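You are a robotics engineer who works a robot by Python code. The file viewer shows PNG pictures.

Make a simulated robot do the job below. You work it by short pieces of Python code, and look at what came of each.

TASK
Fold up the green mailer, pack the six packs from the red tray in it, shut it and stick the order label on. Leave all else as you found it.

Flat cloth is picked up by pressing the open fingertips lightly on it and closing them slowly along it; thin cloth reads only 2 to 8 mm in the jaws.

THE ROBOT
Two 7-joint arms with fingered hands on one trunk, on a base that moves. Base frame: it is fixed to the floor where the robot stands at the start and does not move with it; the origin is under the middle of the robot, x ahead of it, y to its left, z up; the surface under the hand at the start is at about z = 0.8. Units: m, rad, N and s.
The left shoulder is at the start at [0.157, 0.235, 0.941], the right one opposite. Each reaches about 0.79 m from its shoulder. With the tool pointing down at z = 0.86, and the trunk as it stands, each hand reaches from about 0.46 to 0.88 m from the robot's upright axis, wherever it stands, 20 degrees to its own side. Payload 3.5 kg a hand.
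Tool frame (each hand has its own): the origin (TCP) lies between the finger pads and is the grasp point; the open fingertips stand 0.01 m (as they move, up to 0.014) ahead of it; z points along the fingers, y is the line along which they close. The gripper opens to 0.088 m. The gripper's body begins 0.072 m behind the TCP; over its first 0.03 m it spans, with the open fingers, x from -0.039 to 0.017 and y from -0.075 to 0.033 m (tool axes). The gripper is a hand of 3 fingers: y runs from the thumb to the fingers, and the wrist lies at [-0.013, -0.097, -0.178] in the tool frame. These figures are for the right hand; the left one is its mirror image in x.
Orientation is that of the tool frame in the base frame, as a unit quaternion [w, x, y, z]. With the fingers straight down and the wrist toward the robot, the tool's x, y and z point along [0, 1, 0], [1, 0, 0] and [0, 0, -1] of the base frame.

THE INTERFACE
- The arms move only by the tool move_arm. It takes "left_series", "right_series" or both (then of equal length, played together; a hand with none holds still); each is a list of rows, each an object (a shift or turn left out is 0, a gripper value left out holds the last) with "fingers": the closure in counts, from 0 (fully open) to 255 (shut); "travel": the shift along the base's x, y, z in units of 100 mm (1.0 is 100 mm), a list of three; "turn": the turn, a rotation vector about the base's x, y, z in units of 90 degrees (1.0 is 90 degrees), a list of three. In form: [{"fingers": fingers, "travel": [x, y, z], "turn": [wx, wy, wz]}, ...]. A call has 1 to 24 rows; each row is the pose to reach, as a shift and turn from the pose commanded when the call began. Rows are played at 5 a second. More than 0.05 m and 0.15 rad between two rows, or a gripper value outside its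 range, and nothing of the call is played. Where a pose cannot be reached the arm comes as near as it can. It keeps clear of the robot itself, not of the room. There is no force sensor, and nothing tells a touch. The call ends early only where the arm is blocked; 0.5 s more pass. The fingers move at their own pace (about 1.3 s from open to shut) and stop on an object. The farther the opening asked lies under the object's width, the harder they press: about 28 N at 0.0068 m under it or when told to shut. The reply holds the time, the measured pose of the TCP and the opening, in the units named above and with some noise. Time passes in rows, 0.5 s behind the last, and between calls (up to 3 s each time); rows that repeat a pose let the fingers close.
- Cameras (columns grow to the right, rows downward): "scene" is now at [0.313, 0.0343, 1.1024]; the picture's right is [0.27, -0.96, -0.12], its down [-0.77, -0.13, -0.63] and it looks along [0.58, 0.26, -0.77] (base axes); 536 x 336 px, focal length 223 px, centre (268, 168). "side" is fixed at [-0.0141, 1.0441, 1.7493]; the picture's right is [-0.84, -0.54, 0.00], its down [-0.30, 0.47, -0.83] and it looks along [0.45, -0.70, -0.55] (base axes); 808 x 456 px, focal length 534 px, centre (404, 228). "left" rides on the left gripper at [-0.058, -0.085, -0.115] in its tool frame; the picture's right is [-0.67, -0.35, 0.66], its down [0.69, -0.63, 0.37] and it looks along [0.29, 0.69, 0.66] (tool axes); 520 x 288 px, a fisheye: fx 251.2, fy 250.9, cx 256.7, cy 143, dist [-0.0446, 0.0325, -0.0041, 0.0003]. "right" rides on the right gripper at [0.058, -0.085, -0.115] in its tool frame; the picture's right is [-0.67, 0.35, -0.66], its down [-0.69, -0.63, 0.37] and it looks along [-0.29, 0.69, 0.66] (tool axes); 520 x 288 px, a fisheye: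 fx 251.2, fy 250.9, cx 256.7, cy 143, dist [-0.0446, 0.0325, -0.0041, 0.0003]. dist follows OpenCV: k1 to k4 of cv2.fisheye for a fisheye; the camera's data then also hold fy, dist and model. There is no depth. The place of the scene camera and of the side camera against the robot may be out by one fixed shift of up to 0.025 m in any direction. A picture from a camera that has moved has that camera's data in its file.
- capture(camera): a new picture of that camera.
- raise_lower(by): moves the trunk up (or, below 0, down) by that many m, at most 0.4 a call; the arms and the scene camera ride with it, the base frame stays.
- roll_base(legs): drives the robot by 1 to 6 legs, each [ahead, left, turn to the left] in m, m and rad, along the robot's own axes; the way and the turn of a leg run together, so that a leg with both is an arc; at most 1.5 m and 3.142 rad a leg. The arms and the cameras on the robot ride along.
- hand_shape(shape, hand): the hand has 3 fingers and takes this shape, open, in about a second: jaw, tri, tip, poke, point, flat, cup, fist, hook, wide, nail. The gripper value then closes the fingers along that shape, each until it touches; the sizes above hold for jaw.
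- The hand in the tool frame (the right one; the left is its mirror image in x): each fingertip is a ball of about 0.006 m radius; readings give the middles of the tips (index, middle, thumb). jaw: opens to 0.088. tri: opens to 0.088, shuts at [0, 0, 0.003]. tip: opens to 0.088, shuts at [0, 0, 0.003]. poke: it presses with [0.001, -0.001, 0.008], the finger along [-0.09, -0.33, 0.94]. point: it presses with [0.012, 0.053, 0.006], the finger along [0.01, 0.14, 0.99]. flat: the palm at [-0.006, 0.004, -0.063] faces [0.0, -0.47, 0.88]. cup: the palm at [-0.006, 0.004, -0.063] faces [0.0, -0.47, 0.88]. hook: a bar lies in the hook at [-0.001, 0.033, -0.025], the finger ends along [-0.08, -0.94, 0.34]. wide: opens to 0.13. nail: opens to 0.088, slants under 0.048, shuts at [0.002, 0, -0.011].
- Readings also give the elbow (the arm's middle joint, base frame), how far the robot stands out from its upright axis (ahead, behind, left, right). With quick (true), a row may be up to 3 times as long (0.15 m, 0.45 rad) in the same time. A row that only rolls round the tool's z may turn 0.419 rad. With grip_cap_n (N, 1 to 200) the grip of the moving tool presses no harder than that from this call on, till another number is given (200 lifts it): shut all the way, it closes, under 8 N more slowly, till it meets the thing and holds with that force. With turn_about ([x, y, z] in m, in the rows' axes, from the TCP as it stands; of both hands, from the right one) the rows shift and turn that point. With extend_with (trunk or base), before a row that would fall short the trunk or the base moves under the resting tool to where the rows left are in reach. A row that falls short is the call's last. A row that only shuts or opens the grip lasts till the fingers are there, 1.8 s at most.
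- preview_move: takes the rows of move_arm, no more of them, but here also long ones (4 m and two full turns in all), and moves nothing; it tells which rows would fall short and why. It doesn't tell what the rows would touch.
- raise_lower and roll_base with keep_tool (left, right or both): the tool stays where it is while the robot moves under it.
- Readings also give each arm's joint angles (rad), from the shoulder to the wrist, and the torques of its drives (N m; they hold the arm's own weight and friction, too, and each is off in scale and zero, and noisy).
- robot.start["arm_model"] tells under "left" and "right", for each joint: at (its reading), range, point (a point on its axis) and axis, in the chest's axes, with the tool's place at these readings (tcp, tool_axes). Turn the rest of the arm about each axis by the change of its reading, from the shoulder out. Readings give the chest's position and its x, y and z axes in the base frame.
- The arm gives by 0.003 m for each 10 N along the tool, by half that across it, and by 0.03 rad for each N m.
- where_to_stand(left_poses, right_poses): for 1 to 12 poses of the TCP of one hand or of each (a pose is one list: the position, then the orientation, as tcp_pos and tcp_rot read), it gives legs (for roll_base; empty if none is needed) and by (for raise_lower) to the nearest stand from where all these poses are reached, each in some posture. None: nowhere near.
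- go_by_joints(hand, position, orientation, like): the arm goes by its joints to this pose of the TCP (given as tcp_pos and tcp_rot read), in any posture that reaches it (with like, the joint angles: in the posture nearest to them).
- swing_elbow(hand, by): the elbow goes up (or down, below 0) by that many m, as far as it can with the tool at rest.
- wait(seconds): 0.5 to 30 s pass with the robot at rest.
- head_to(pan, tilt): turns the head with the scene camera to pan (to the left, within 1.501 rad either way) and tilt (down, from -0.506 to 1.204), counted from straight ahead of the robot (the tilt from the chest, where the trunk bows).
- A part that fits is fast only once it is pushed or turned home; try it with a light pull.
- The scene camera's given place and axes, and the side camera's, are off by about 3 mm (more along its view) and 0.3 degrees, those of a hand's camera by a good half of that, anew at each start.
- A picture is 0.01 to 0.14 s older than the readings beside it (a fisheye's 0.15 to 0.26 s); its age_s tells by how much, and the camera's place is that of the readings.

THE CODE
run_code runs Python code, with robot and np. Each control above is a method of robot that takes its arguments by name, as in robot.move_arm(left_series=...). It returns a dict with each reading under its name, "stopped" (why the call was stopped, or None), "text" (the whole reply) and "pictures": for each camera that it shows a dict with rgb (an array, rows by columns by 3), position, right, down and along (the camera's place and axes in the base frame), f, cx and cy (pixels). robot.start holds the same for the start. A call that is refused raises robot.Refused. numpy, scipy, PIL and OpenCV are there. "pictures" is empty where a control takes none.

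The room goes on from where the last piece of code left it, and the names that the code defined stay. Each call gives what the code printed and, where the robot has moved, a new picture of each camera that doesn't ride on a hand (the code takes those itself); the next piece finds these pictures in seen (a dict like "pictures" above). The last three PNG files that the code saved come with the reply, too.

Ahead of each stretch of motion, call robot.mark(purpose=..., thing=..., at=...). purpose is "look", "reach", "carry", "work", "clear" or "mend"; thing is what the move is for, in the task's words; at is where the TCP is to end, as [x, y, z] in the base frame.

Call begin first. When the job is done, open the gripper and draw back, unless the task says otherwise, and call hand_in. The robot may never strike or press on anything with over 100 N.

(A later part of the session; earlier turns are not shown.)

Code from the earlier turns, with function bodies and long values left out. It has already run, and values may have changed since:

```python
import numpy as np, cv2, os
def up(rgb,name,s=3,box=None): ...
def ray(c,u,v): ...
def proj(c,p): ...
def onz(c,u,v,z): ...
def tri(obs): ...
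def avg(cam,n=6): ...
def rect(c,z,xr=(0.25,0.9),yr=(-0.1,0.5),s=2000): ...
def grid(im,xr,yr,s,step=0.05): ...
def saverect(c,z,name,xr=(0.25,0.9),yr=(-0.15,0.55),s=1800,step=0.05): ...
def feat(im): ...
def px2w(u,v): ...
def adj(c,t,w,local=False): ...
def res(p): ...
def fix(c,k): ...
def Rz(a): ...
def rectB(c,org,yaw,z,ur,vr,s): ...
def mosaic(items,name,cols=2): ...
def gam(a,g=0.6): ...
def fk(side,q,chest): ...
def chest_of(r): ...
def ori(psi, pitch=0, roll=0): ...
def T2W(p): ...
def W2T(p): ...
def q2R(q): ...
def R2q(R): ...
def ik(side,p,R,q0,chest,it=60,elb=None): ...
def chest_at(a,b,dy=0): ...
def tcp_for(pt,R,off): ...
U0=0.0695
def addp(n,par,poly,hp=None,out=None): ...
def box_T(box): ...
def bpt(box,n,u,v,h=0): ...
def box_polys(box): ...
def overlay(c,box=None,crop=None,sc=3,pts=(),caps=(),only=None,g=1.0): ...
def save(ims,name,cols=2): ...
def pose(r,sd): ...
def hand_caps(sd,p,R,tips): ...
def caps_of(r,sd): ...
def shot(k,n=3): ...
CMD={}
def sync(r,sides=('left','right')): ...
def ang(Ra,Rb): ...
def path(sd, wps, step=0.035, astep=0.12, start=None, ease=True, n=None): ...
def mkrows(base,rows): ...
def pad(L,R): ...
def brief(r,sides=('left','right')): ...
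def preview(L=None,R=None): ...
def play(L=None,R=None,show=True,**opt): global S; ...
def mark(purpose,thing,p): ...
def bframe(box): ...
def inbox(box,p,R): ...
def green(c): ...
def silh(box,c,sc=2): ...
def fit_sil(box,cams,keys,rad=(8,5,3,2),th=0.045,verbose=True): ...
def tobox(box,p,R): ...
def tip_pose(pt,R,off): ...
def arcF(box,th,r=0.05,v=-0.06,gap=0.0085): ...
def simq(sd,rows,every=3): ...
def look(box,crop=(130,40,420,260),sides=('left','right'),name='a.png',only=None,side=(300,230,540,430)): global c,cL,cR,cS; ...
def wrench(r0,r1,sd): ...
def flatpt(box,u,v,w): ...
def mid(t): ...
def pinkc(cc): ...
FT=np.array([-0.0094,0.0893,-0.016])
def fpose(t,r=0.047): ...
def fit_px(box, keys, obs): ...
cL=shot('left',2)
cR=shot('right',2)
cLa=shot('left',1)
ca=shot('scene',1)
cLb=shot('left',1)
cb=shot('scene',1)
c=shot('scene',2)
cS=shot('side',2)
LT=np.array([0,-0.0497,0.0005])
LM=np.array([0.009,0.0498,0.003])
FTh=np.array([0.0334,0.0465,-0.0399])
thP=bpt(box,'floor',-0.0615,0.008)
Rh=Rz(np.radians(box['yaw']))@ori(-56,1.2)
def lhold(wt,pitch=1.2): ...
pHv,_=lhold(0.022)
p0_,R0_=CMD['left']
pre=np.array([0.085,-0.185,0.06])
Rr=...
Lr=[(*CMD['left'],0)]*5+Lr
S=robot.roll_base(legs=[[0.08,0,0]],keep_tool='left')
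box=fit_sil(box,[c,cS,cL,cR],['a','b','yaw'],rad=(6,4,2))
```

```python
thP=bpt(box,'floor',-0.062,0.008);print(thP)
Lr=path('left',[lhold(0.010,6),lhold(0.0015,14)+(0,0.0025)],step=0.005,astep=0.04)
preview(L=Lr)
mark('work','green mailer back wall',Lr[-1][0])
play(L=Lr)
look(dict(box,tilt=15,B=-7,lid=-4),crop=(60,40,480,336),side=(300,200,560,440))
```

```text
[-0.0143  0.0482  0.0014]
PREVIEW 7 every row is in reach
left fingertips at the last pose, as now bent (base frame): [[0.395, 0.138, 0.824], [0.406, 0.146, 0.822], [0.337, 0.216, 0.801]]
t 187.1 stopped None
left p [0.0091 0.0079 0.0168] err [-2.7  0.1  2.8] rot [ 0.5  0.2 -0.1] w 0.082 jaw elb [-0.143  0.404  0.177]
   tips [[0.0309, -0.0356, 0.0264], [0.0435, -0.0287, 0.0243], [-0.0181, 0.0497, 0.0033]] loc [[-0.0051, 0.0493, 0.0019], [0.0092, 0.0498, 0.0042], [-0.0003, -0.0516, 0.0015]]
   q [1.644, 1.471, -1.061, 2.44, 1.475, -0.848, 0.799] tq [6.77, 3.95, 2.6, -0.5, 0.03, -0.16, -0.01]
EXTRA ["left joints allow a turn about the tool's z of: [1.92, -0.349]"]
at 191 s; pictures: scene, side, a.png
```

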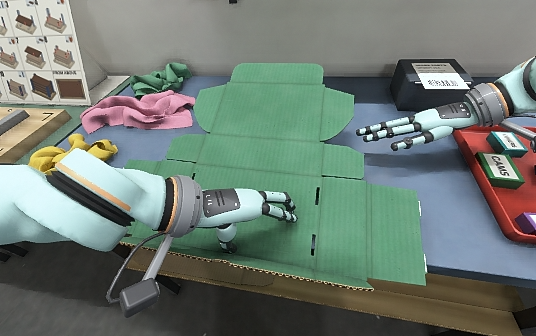

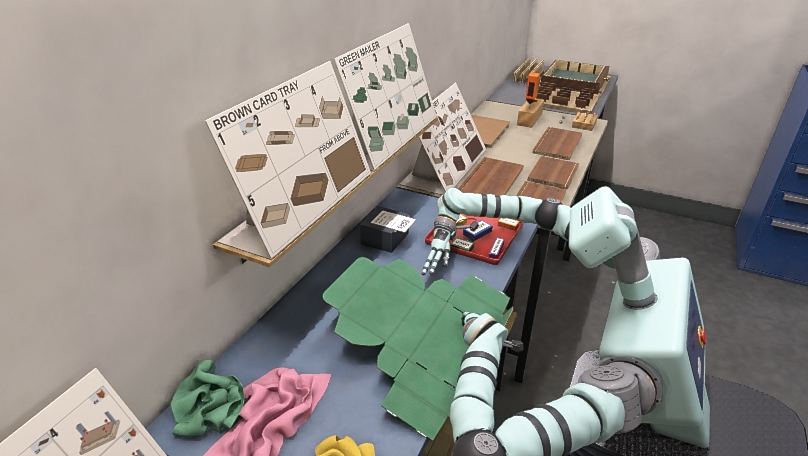

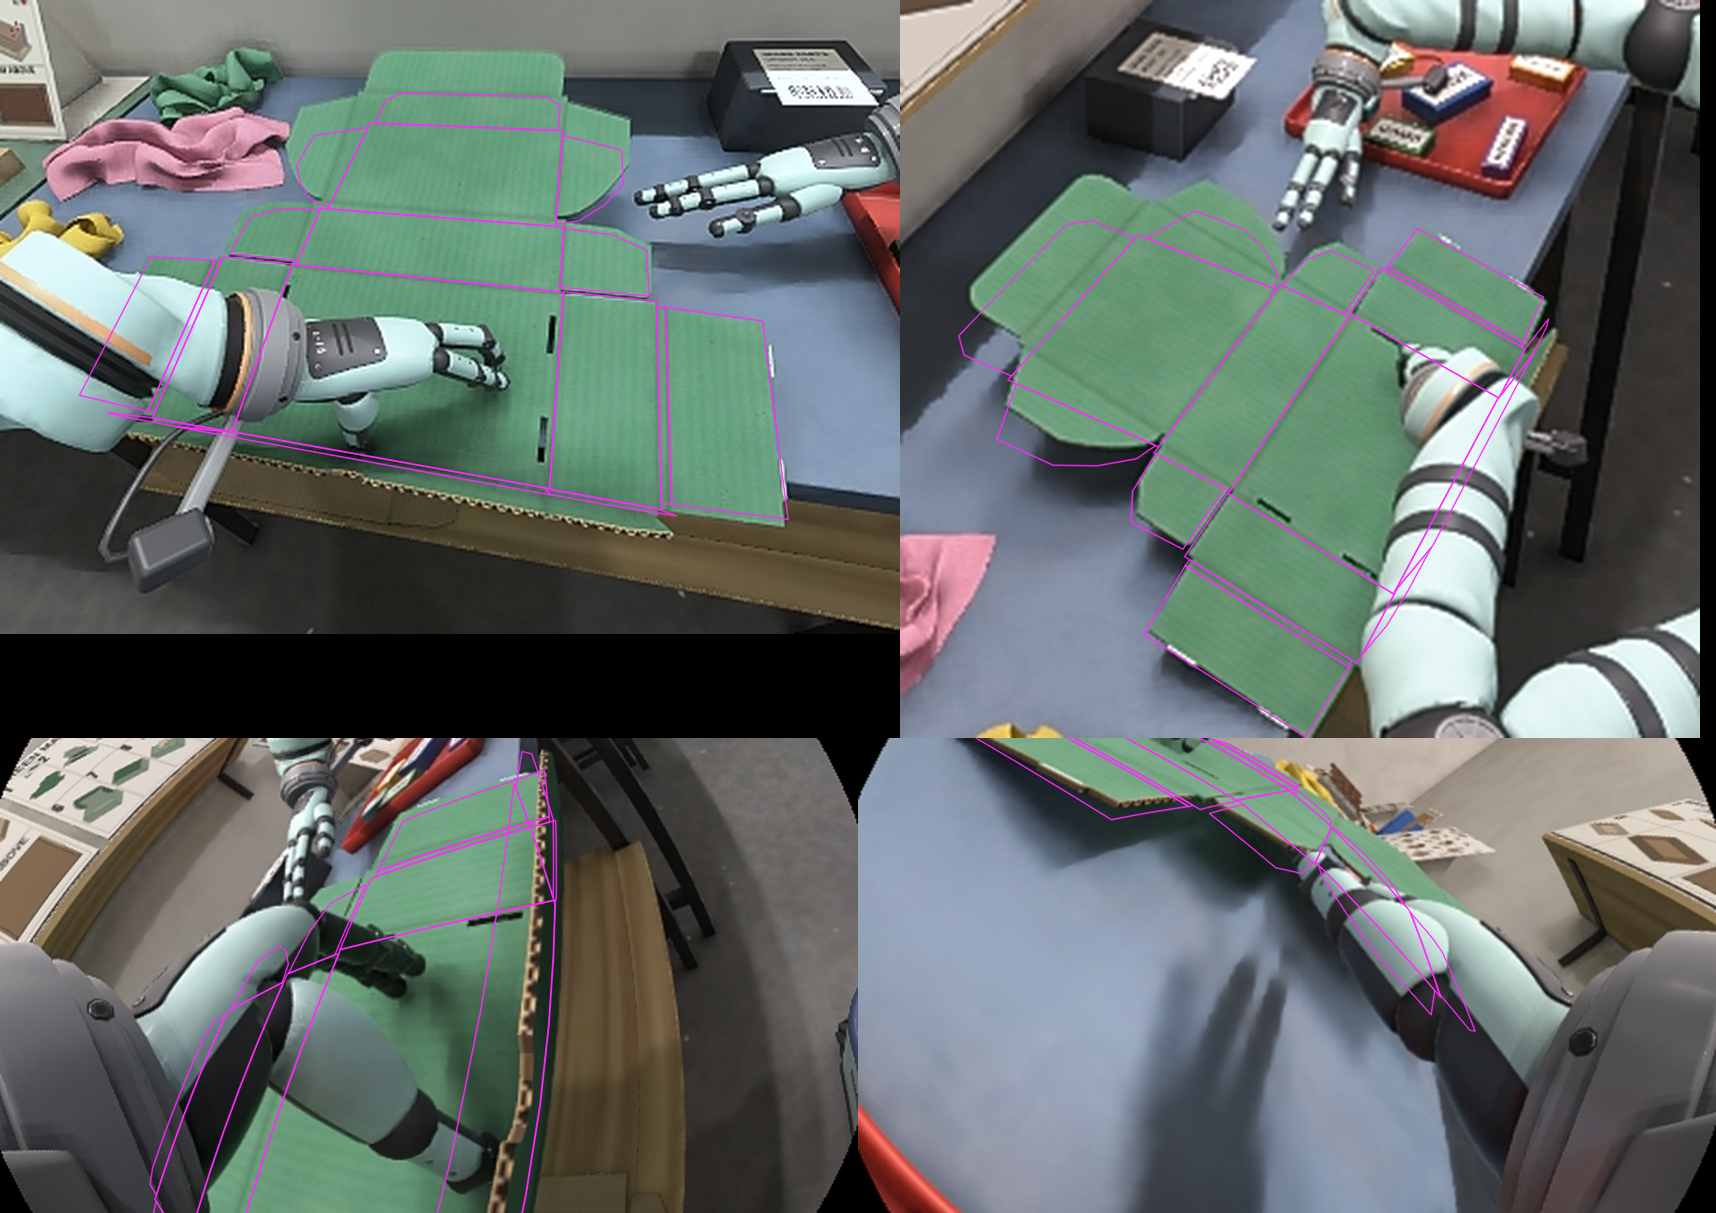

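```python
bt=fit_sil(dict(box,tilt=17,B=0,lid=0),[c,cS],['a','b','yaw','tilt','B','lid'],rad=(10,6,4,2))
def flat_caps(sd,p,R):
    m=np.array([1 if sd=='right' else -1,1,1.]);A=lambda v:p+R@(np.array(v)*m)
    return {'wrist':(A([-.0126,-.097,-.178]),A([-.0126,-.06,-.129]),.052,.04),'palm':(A([-.0126,-.045,-.11]),A([-.002,.012,-.078]),.022,.018),
      'cam':(A([.058,-.09,-.122]),A([.04,-.085,-.135]),.022,.018),'idx':(A([.01,.02,-.072]),A([.0103,.0807,-.0209]),.011,.0068),'mid':(A([-.012,.022,-.072]),A([-.009,.0892,-.0161]),.011,.0068),
      'th1':(A([.008,-.033,-.085]),A([.03,.005,-.062]),.013,.011),'th2':(A([.03,.005,-.062]),A([.0334,.0465,-.0399]),.009,.0068)}
def jaw_caps(sd,p,R,f=0):
    m=np.array([1 if sd=='right' else -1,1,1.]);A=lambda v:p+R@(np.array(v)*m);h=0.05-0.0435*f/255;k=f/255
    pi=[0,0.053-0.024*k,-0.036+0.003*k];tm=[0,-0.041+0.004*k,-0.043]
    return {'wrist':(A([-.0126,-.097,-.178]),A([-.0126,-.06,-.129]),.052,.04),'palm':(A([-.0126,-.045,-.11]),A([-.002,.012,-.078]),.022,.018),
      'cam':(A([.058,-.09,-.122]),A([.04,-.085,-.135]),.022,.018),
      'i1':(A([.01,.02,-.072]),A(np.add(pi,[.008,-.003,0])),.010,.008),'i2':(A(np.add(pi,[.008,-.003,0])),A([.005,h,.002]),.008,.0065),
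      'm1':(A([-.012,.022,-.072]),A(np.add(pi,[-.01,0,0])),.010,.008),'m2':(A(np.add(pi,[-.01,0,0])),A([-.009,h,.003]),.008,.0065),
      'th1':(A([0,-.028,-.085]),A(tm),.014,.011),'th2':(A(tm),A([0,-h,.001]),.009,.0068)}
def pt_poly(P,pl):
    n=np.cross(pl[1]-pl[0],pl[2]-pl[0]);n/=np.linalg.norm(n);h=(P-pl[0])@n;Q=P-np.outer(h,n);ins=np.ones(len(P),bool);dm=np.full(len(P),9.)
    for i in range(len(pl)):
        a,b=pl[i],pl[(i+1)%len(pl)];ins&=np.cross(b-a,Q-a)@n>=-1e-12
        t=np.clip((P-a)@(b-a)/((b-a)@(b-a)),0,1);dm=np.minimum(dm,np.linalg.norm(P-a-np.outer(t,b-a),axis=1))
    return np.where(ins,np.abs(h),dm)
def samp(caps):
    t=np.linspace(0,1,9)[:,None]
    return {k:(a+t*(b-a),ra+t[:,0]*(rb-ra)) for k,(a,b,ra,rb) in caps.items()}
def clear(caps,box,lim=0.006,other=None):
    out=[];Ts=box_T(box);pls={n:p-0.001*Ts[n][:3,2] for n,p in box_polys(box).items()};sm=samp(caps)
    for k,(P,r) in sm.items():
        for n,pl in pls.items():
            d=(pt_poly(P,pl)-r-0.001).min()
            if d<lim: out.append('%s-%s:%.0f'%(k,n,d*1000))
        d=np.where(P[:,0]>0,P[:,2],np.hypot(P[:,0],np.maximum(P[:,2],0)))-r
        if d.min()<lim: out.append('%s-table:%.0f'%(k,d.min()*1000))
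        if other:
            for k2,(P2,r2) in samp(other).items():
                d=(np.linalg.norm(P[:,None]-P2[None],axis=2)-r[:,None]-r2[None]).min()
                if d<0.015: out.append('%s-o.%s:%.0f'%(k,k2,d*1000))
    return ' '.join(out)
bx0=dict(box,a=bt['a'],b=bt['b'],yaw=bt['yaw'])
Rb0=ori(97,21)
ins=bpt(bx0,'floor',0.116,-0.088);ins[2]=0.0185
Rr=path('right',[tip_pose([ins[0],-0.15,0.03],Rb0,FTh),tip_pose(ins+[0,-0.06,0.002],Rb0,FTh),tip_pose(ins,Rb0,FTh)],step=0.015)
for p,R,f in Rr: print(np.round(p+R@FTh,3),clear(flat_caps('right',p,R),bt))
def bpose(t,r=0.052,v=-0.088): return tip_pose(bpt(dict(bx0,B=t),'B',U0+r,v,-0.0088),ori(np.interp(t,[25,60,145],[97,101,100]),np.interp(t,[25,50,90,145],[22,27,20,12])),FTh)
for t in range(25,160,15):
    p,R=bpose(t);print(t,np.round(p+R@FTh,3),clear(flat_caps('right',p,R),dict(bx0,B=t,lid=-max(0,t-105)),other=jaw_caps('left',*lhold(0.0085))),'|',clear(jaw_caps('left',*lhold(0.0085)),dict(bx0,B=t,lid=-max(0,t-105)),0.0))
X=Rr+[bpose(t)+(0,) for t in range(25,160,15)];preview(R=X);simq('right',X,3)
```

```text
{'a': 0.0438, 'b': 0.0401, 'yaw': -1.4685, 'tilt': 19.0613, 'B': -4.1877, 'lid': 1.7983} 365 med 0.49
[ 0.161 -0.182  0.058] 
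[ 0.16  -0.174  0.048] 
[ 0.159 -0.165  0.039] 
[ 0.158 -0.154  0.032] 
[ 0.157 -0.142  0.027] 
[ 0.157 -0.127  0.023] 
[ 0.157 -0.113  0.021] 
[ 0.157 -0.098  0.02 ] 
[ 0.157 -0.084  0.019] mid-table:5
[ 0.157 -0.069  0.019] palm-Dr:1 mid-table:5
[ 0.157 -0.056  0.019] palm-Dr:-1 mid-table:5
[ 0.157 -0.051  0.019] palm-Dr:-1 mid-table:5
25 [ 0.162 -0.051  0.015] palm-Dr:-15 idx-B:5 idx-lid:-5 idx-Dr:-10 idx-table:4 mid-lid:1 mid-Dr:-2 mid-table:3 th1-eBr:-4 th1-Dr:5 th2-B:-1 th2-lid:3 th2-eBr:-2 th2-Dr:5 | th2-floor:-0
40 [ 0.156 -0.051  0.028] palm-Dr:1 idx-lid:4 idx-Dr:1 th1-eBr:1 th2-B:-0 th2-lid:5 th2-eBr:2 | th2-floor:-0
55 [ 0.148 -0.051  0.039] th1-eBr:6 th2-B:0 th2-eBr:4 | th2-floor:-0
70 [ 0.137 -0.05   0.047] th2-B:-0 th2-eBr:4 | th2-floor:-0
85 [ 0.124 -0.05   0.052] th2-B:0 th2-eBr:5 | th2-floor:-0
100 [ 0.111 -0.05   0.054] th2-B:-0 th2-eBr:5 | th2-floor:-0
115 [ 0.097 -0.049  0.052] th2-B:0 | th2-floor:-0
130 [ 0.084 -0.049  0.047] idx-B:5 th2-B:0 | th2-floor:-0
145 [ 0.073 -0.049  0.038] idx-B:-1 th2-B:-0 | wrist-tuck:-0 m1-lid:-2 m2-lid:-2 th2-floor:-0
PREVIEW 21 every row is in reach
right fingertips at the last pose, as now bent (base frame): [[0.449, 0.173, 0.826], [0.465, 0.187, 0.823], [0.436, 0.131, 0.838]]
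0 [ 0.196 -0.212  0.005] 0.0 [ 1.47  0.78 -0.45  1.1   2.45 -1.83 -0.52] [[-0.049, -0.439, 0.06], [0.215, -0.36, 0.143]]
3 [ 0.194 -0.179 -0.022] 0.0 [ 1.42  0.56 -0.19  1.03  2.29 -2.03 -0.48] [[-0.044, -0.388, 0.023], [0.224, -0.331, 0.11]]
6 [ 0.194 -0.138 -0.033] 0.0 [ 1.44  0.46 -0.19  1.01  2.19 -1.97 -0.51] [[-0.041, -0.361, 0.016], [0.225, -0.289, 0.098]]
9 [ 0.194 -0.094 -0.035] 0.0 [ 1.47  0.38 -0.2   0.98  2.09 -1.9  -0.52] [[-0.037, -0.332, 0.017], [0.225, -0.246, 0.096]]
12 [ 0.198 -0.075 -0.039] 0.0 [ 1.5   0.33 -0.18  0.91  2.05 -1.87 -0.57] [[-0.035, -0.316, 0.021], [0.23, -0.229, 0.09]]
15 [ 0.175 -0.07  -0.008] 0.0 [ 1.49  0.34 -0.18  1.04  2.15 -1.96 -0.45] [[-0.035, -0.321, 0.019], [0.217, -0.225, 0.117]]
18 [ 0.136 -0.076  0.001] 0.0 [ 1.43  0.41 -0.27  1.33  2.15 -1.97 -0.22] [[-0.043, -0.345, 0.007], [0.174, -0.215, 0.144]]
20 [ 0.113 -0.079 -0.01 ] 0.0 [ 1.4   0.48 -0.37  1.47  2.13 -1.92 -0.15] [[-0.047, -0.365, 0.004], [0.148, -0.207, 0.143]]
at 193 s; pictures: scene, side
```

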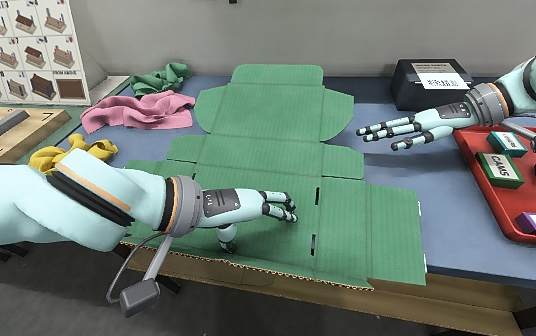

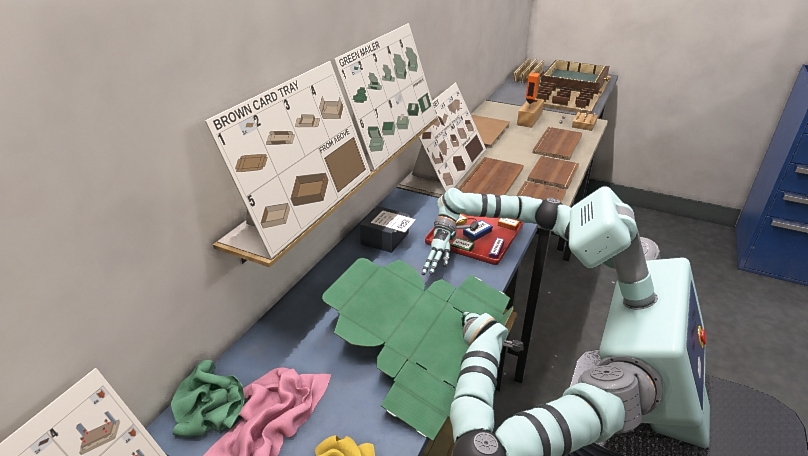

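```python
mark('reach','green mailer back wall',Rr[-1][0])
play(R=Rr[:5])
if W2T(S['right_elbow'])[2]>0.085:
    play(R=Rr[5:])
look(bt,crop=(160,40,536,300),side=(340,170,620,400),sides=('right',))
```

```text
t 195.9 stopped None
right p [ 0.1956 -0.1655 -0.0281] err [ 1.4  1.  -1.2] rot [-0.2  0.1 -0.2] w 0.0001 flat elb [-0.04  -0.426  0.073]
   tips [[0.1773, -0.0991, 0.0201], [0.1952, -0.0873, 0.0186], [0.159, -0.1403, 0.0258]] loc [[0.0103, 0.0807, -0.0209], [-0.0089, 0.0892, -0.0161], [0.0334, 0.0465, -0.0399]]
   q [1.546, 0.782, -0.735, 1.052, 2.585, -1.627, -0.744] tq [14.92, 5.44, 4.25, 1.67, 0.49, 0.28, 0.06]
EXTRA ["right joints allow a turn about the tool's z of: [3.491, -0.524]"]
at 200 s; pictures: scene, side, a.png
```

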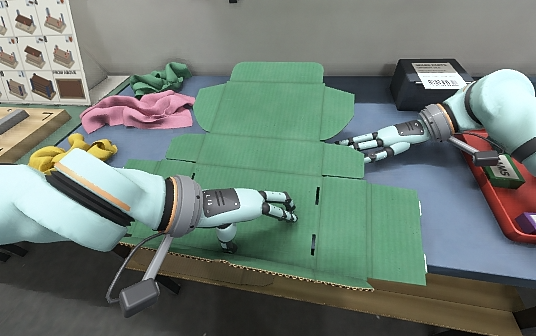

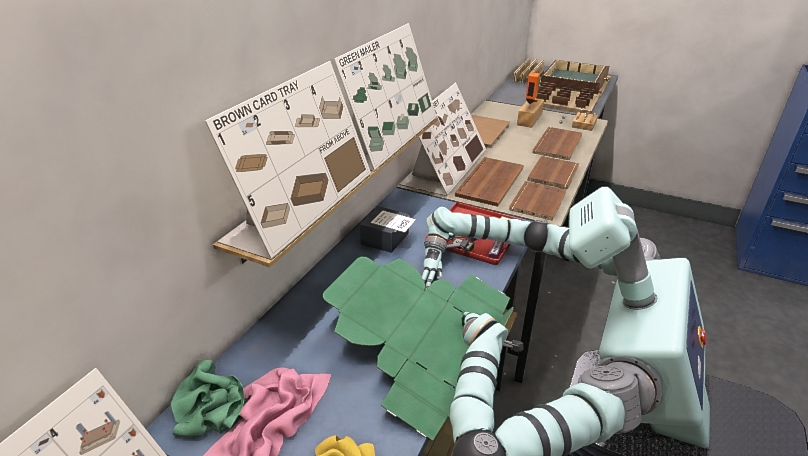

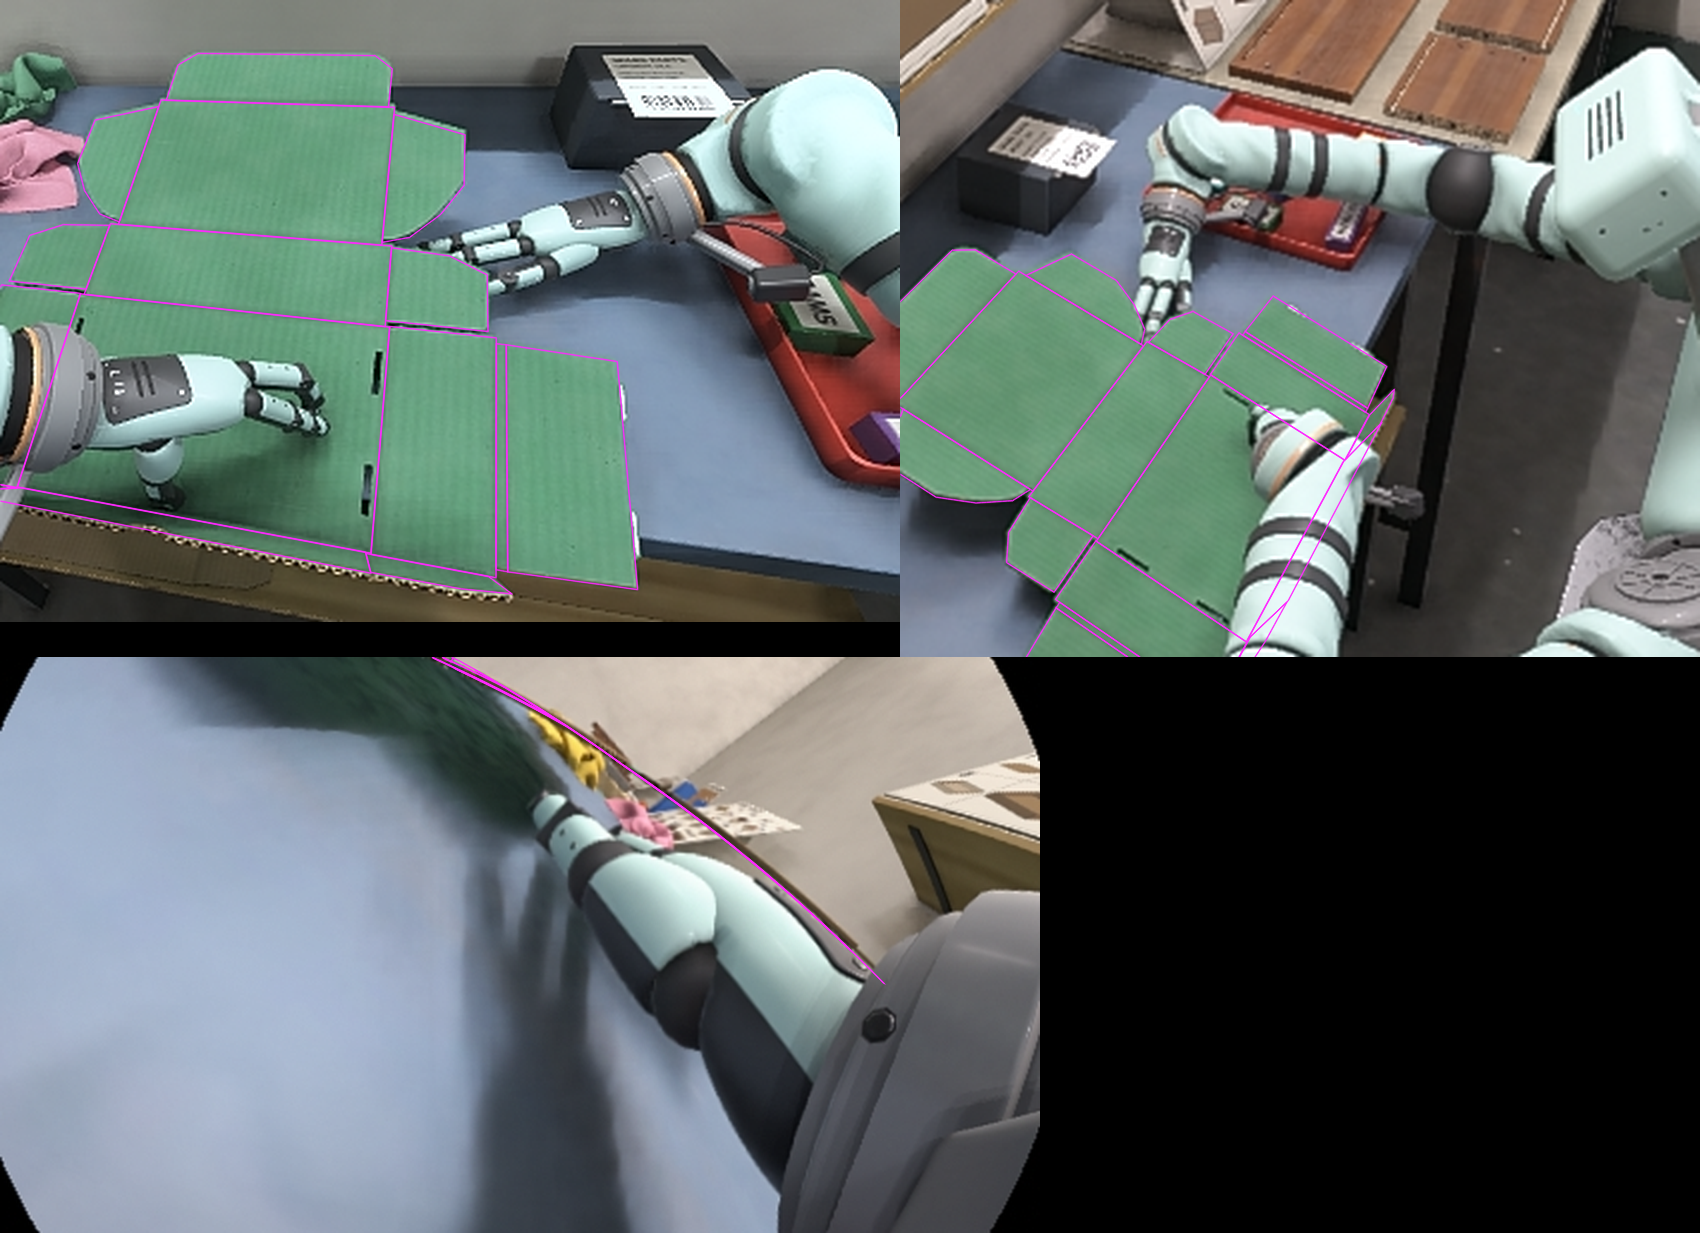

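```python
S=robot.swing_elbow(hand='right',by=0.10);brief(S,['right'])
if W2T(S['right_elbow'])[2]>0.12:
    Rr=path('right',[tip_pose(ins+[0,-0.05,0.003],Rb0,FTh),tip_pose(ins+[0,0,0.001],Rb0,FTh)],step=0.015)
    play(R=Rr)
look(bt,crop=(160,40,536,300),side=(340,170,620,400),sides=('right',))
```

```text
t 202.9 stopped None
right p [ 0.1955 -0.1655 -0.0276] err [ 1.3  1.  -0.7] rot [-0.2 -0.  -0.2] w 0.0001 flat elb [-0.038 -0.44   0.11 ]
   tips [[0.1772, -0.0991, 0.0206], [0.1951, -0.0873, 0.0191], [0.1588, -0.1403, 0.0262]] loc [[0.0103, 0.0807, -0.0209], [-0.0089, 0.0892, -0.0161], [0.0334, 0.0465, -0.0399]]
   q [1.686, 0.883, -1.093, 1.061, 2.824, -1.452, -0.923] tq [14.24, 5.12, 4.75, 0.05, 0.52, 0.06, 0.08]
EXTRA ['right hand out of reach, approached as far as the arm can: row 1']
at 207 s; pictures: scene, side, a.png
```

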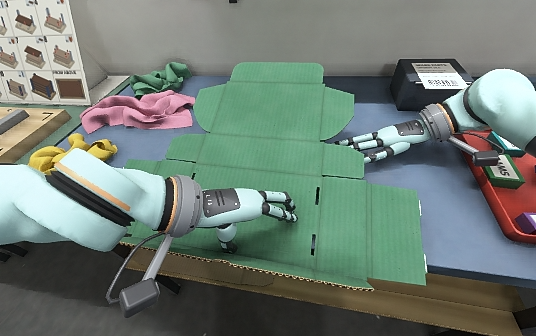

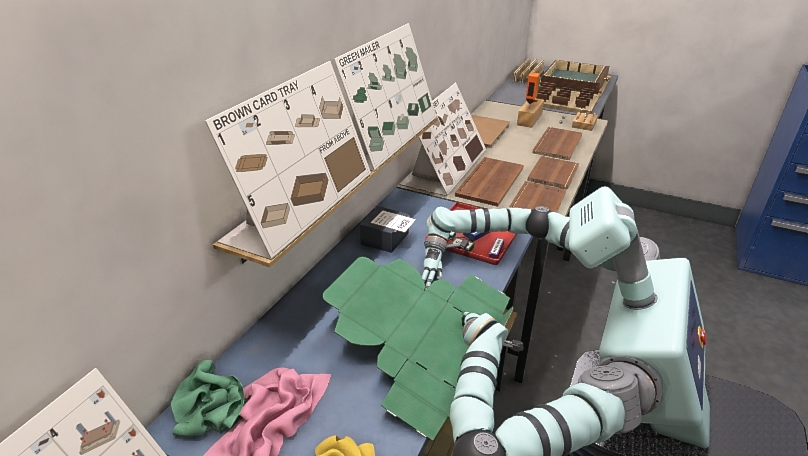

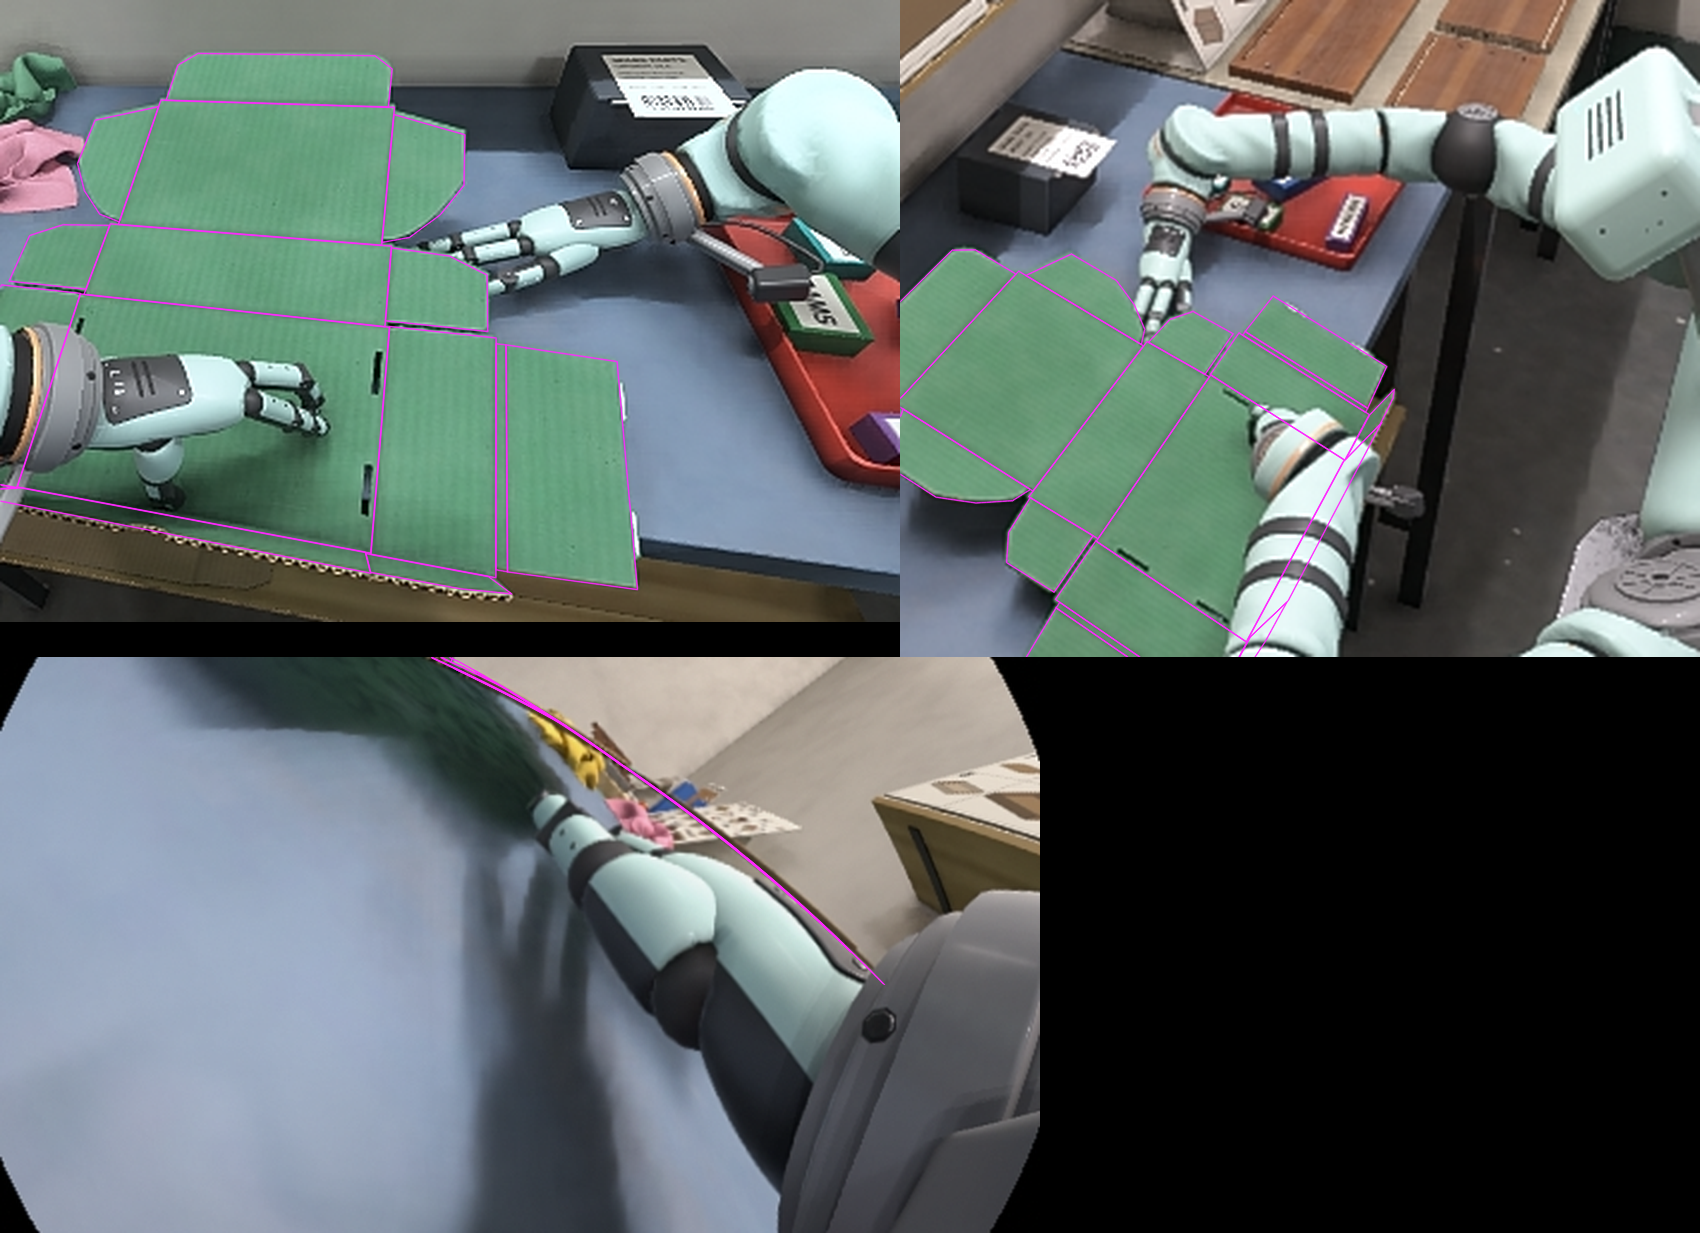

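```python
Rr=path('right',[tip_pose(ins+[0,-0.05,0.004],Rb0,FTh),tip_pose(ins+[0,0,0.002],Rb0,FTh)],step=0.016)
play(R=Rr)
look(bt,crop=(160,40,536,300),side=(340,170,620,400),sides=())
```

```text
t 210.8 stopped None
right p [ 0.1961 -0.076  -0.0348] err [ 1.9 -0.4 -1.4] rot [-0.2  0.1 -0.2] w 0.0001 flat elb [-0.024 -0.378  0.076]
   tips [[0.1778, -0.0097, 0.0134], [0.1957, 0.0022, 0.0119], [0.1595, -0.0509, 0.0191]] loc [[0.0103, 0.0807, -0.0209], [-0.0089, 0.0892, -0.0161], [0.0334, 0.0465, -0.0399]]
   q [1.649, 0.632, -0.88, 0.995, 2.519, -1.435, -0.77] tq [15.35, 5.16, 4.37, 1.85, 0.42, 0.29, 0.06]
EXTRA ["right joints allow a turn about the tool's z of: [3.316, -0.349]"]
at 215 s; pictures: scene, side, a.png
```

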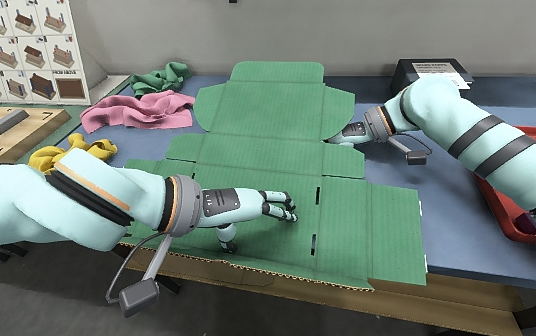

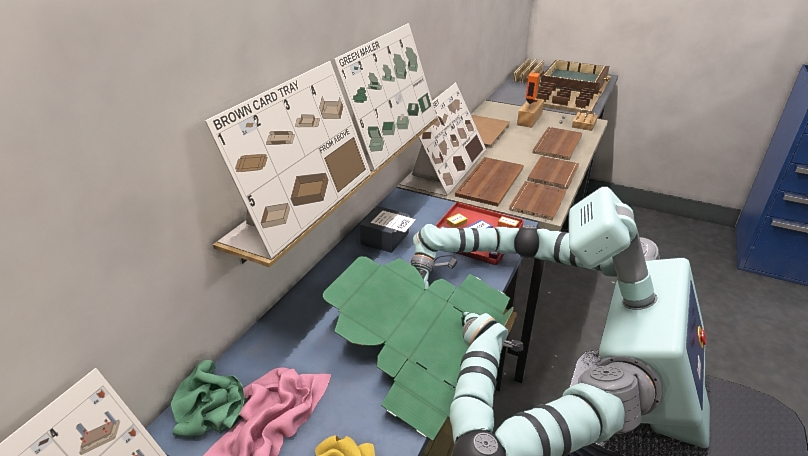

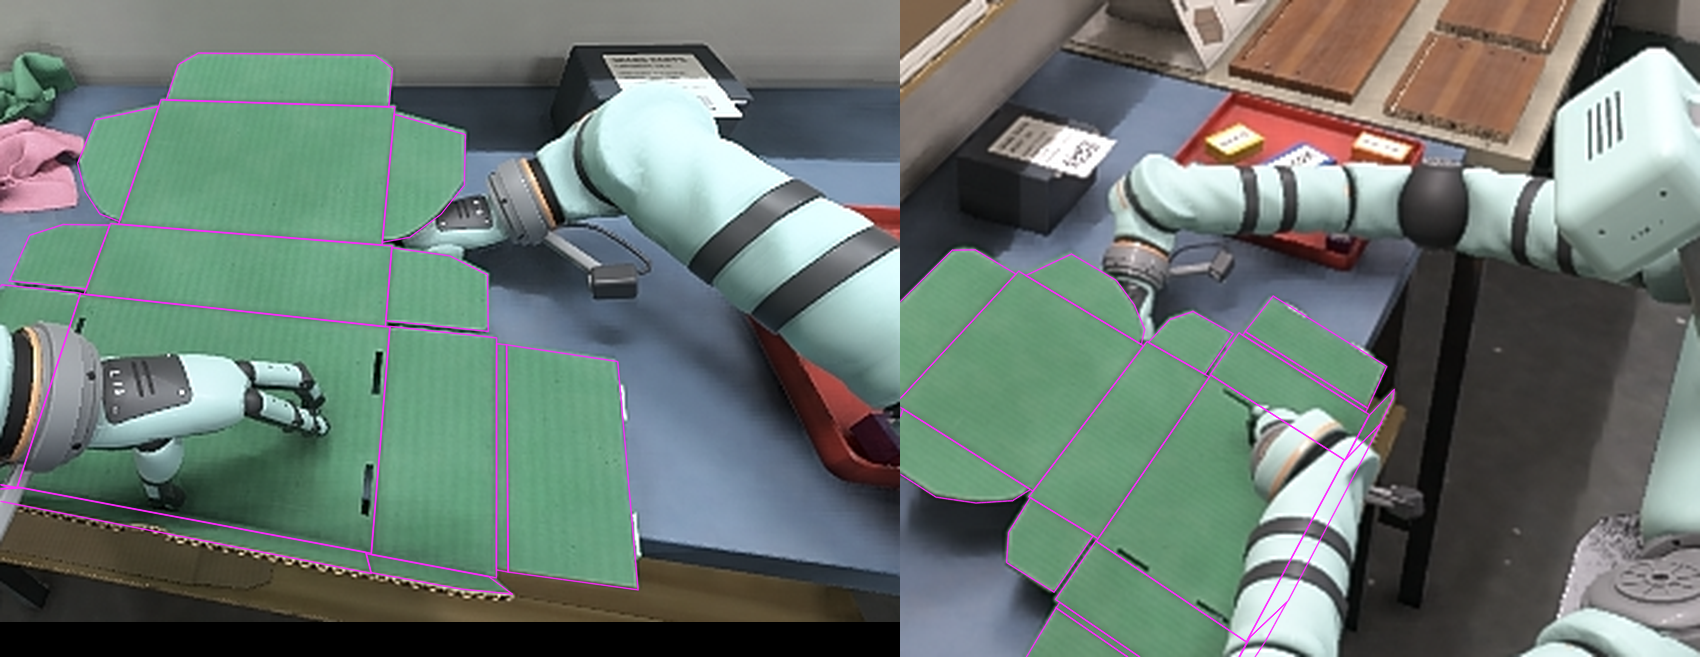

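```python
bx0=dict(box,a=0.0445,b=0.040,yaw=-1.4)
Lr=path('left',[lhold(0.007,6),lhold(0.007,0),lhold(0.002,-1.5)],n=9)
Rr=[(*CMD['right'],0)]*2+path('right',[bpose(36),bpose(42)],n=7)
mark('work','green mailer back wall',bpose(145)[0])
play(L=Lr,R=Rr);S0=S
Rr=path('right',[bpose(t) for t in (50,58,66)],step=0.006)
play(R=Rr);brief(S,['left'])
look(dict(bx0,B=60),crop=(100,0,536,300),side=(320,170,600,420),sides=('left','right'))
```

```text
t 217.6 stopped None
left p [0.0109 0.0055 0.0101] err [-1.7 -0.9  8.9] rot [-1.7 -1.6 -0. ] w 0.0864 jaw elb [-0.107  0.375  0.191]
   tips [[0.0334, -0.0387, 0.0088], [0.047, -0.0316, 0.0097], [-0.0162, 0.0474, 0.008]] loc [[-0.0051, 0.0493, 0.0019], [0.0102, 0.0507, 0.0012], [-0.0001, -0.0499, 0.0014]]
   q [1.815, 1.339, -1.154, 2.334, 1.728, -1.134, 0.833] tq [1.52, 0.3, -3.46, 0.39, 0.99, -1.34, 0.02]
right p [ 0.1942 -0.0704 -0.0296] err [ 1.  -0.2 -3.2] rot [-0.1 -0.4 -0.2] w 0.0001 flat elb [-0.025 -0.365  0.067]
   tips [[0.1739, -0.0087, 0.0237], [0.1914, 0.0039, 0.0231], [0.1576, -0.0497, 0.0236]] loc [[0.0103, 0.0807, -0.0209], [-0.0089, 0.0892, -0.0161], [0.0327, 0.0463, -0.0372]]
   q [1.609, 0.581, -0.764, 0.951, 2.522, -1.501, -0.801] tq [19.15, 4.52, 6.44, 3.76, 1.95, 1.1, 0.36]
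EXTRA ["left joints allow a turn about the tool's z of: [1.571, -2.094]", "right joints allow a turn about the tool's z of: [3.316, -0.349]"]
t 219.2 stopped None
right p [ 0.1801 -0.0701 -0.0117] err [ 1.4 -0.4 -1.5] rot [-0.1  0.  -0.1] w 0.0001 flat elb [-0.025 -0.37   0.068]
   tips [[0.1578, -0.008, 0.0403], [0.1749, 0.0052, 0.0394], [0.1456, -0.0473, 0.0466]] loc [[0.0103, 0.0807, -0.0209], [-0.0089, 0.0892, -0.0161], [0.0297, 0.0501, -0.0415]]
   q [1.607, 0.595, -0.719, 1.028, 2.499, -1.56, -0.705] tq [17.2, 3.66, 4.64, 3.29, 1.47, 0.19, 0.06]
EXTRA ["right joints allow a turn about the tool's z of: [3.316, -0.524]"]
t 219.2 stopped None
left p [0.0122 0.0049 0.0117] err [-0.4 -1.5 10.5] rot [-1.8 -1.9  0.1] w 0.0872 jaw elb [-0.108  0.373  0.19 ]
   tips [[0.0348, -0.0392, 0.0107], [0.0476, -0.0336, 0.0103], [-0.0149, 0.0467, 0.0094]] loc [[-0.0051, 0.0493, 0.0019], [0.0087, 0.0515, 0.0024], [-0.0001, -0.0499, 0.0014]]
   q [1.813, 1.342, -1.15, 2.337, 1.723, -1.131, 0.834] tq [0.54, 0.2, -4.26, 1.06, 1.36, -1.36, -0.05]
EXTRA ["right joints allow a turn about the tool's z of: [3.316, -0.524]"]
at 219 s; pictures: scene, side, a.png
```

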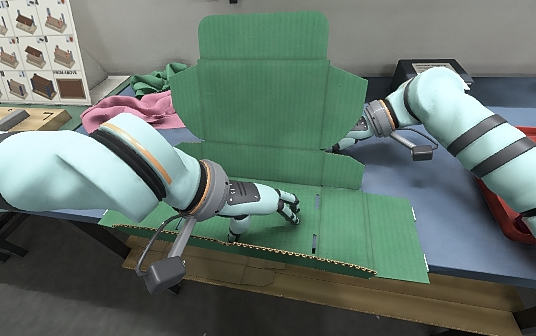

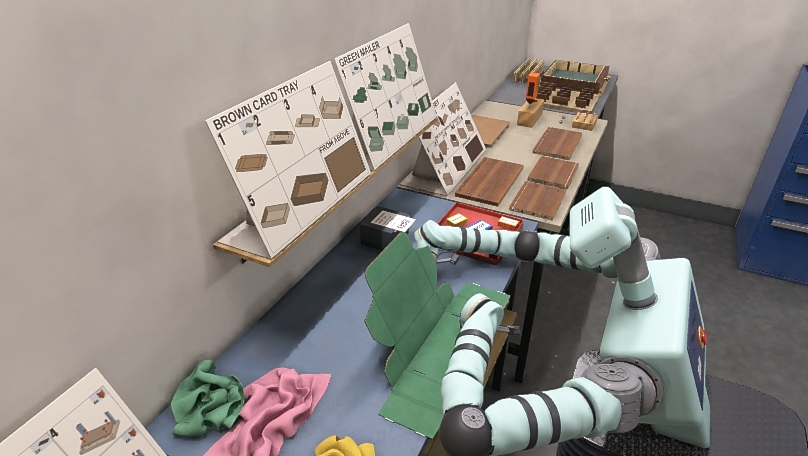

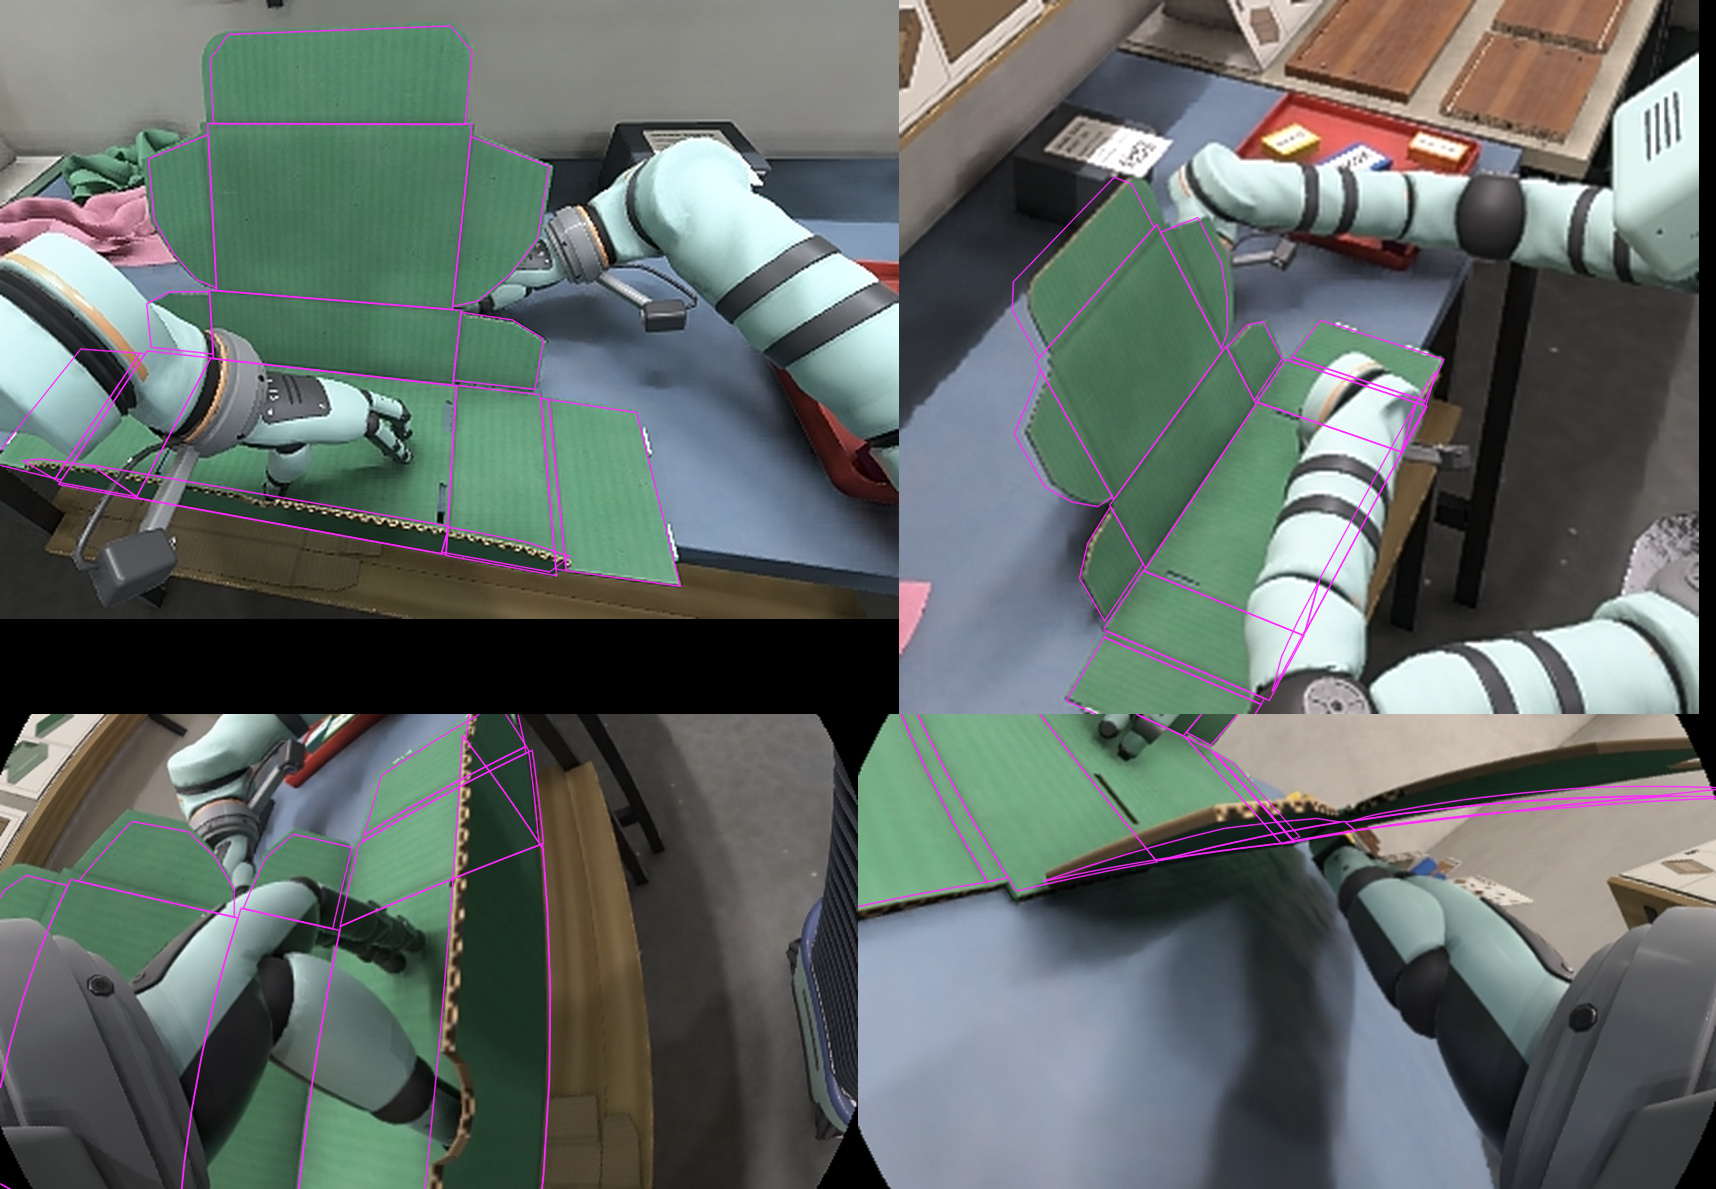

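```python
Rr=path('right',[bpose(t,0.051) for t in range(75,126,10)],step=0.006)
play(R=Rr);brief(S,['left'])
look(dict(bx0,B=115,lid=-8),crop=(100,0,536,336),side=(320,170,600,420),sides=('left','right'))
```

```text
t 221.7 stopped None
right p [ 0.1298 -0.0781 -0.0017] err [ 1.  -0.8  0.6] rot [ 0.7  0.2 -0.2] w 0.0001 flat elb [-0.031 -0.411  0.076]
   tips [[0.1071, -0.0089, 0.0401], [0.1244, 0.0038, 0.0378], [0.0981, -0.0459, 0.0517]] loc [[0.0103, 0.0807, -0.0209], [-0.0089, 0.0892, -0.0161], [0.0256, 0.0502, -0.0414]]
   q [1.588, 0.737, -0.787, 1.393, 2.374, -1.475, -0.461] tq [14.05, 2.95, 4.25, 1.82, 0.6, -0.03, -0.06]
EXTRA ["right joints allow a turn about the tool's z of: [3.142, -0.873]"]
t 221.7 stopped None
left p [0.0114 0.0065 0.0113] err [-1.2  0.1 10.1] rot [-1.8 -1.9  0.2] w 0.0836 jaw elb [-0.108  0.373  0.19 ]
   tips [[0.034, -0.0376, 0.0103], [0.0462, -0.031, 0.009], [-0.0158, 0.0483, 0.009]] loc [[-0.0051, 0.0493, 0.0019], [0.0087, 0.0504, 0.0033], [-0.0001, -0.0499, 0.0014]]
   q [1.815, 1.34, -1.152, 2.334, 1.724, -1.133, 0.836] tq [0.69, -0.23, -3.87, 1.15, 1.44, -1.2, -0.09]
EXTRA ["right joints allow a turn about the tool's z of: [3.142, -0.873]"]
at 222 s; pictures: scene, side, a.png
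```

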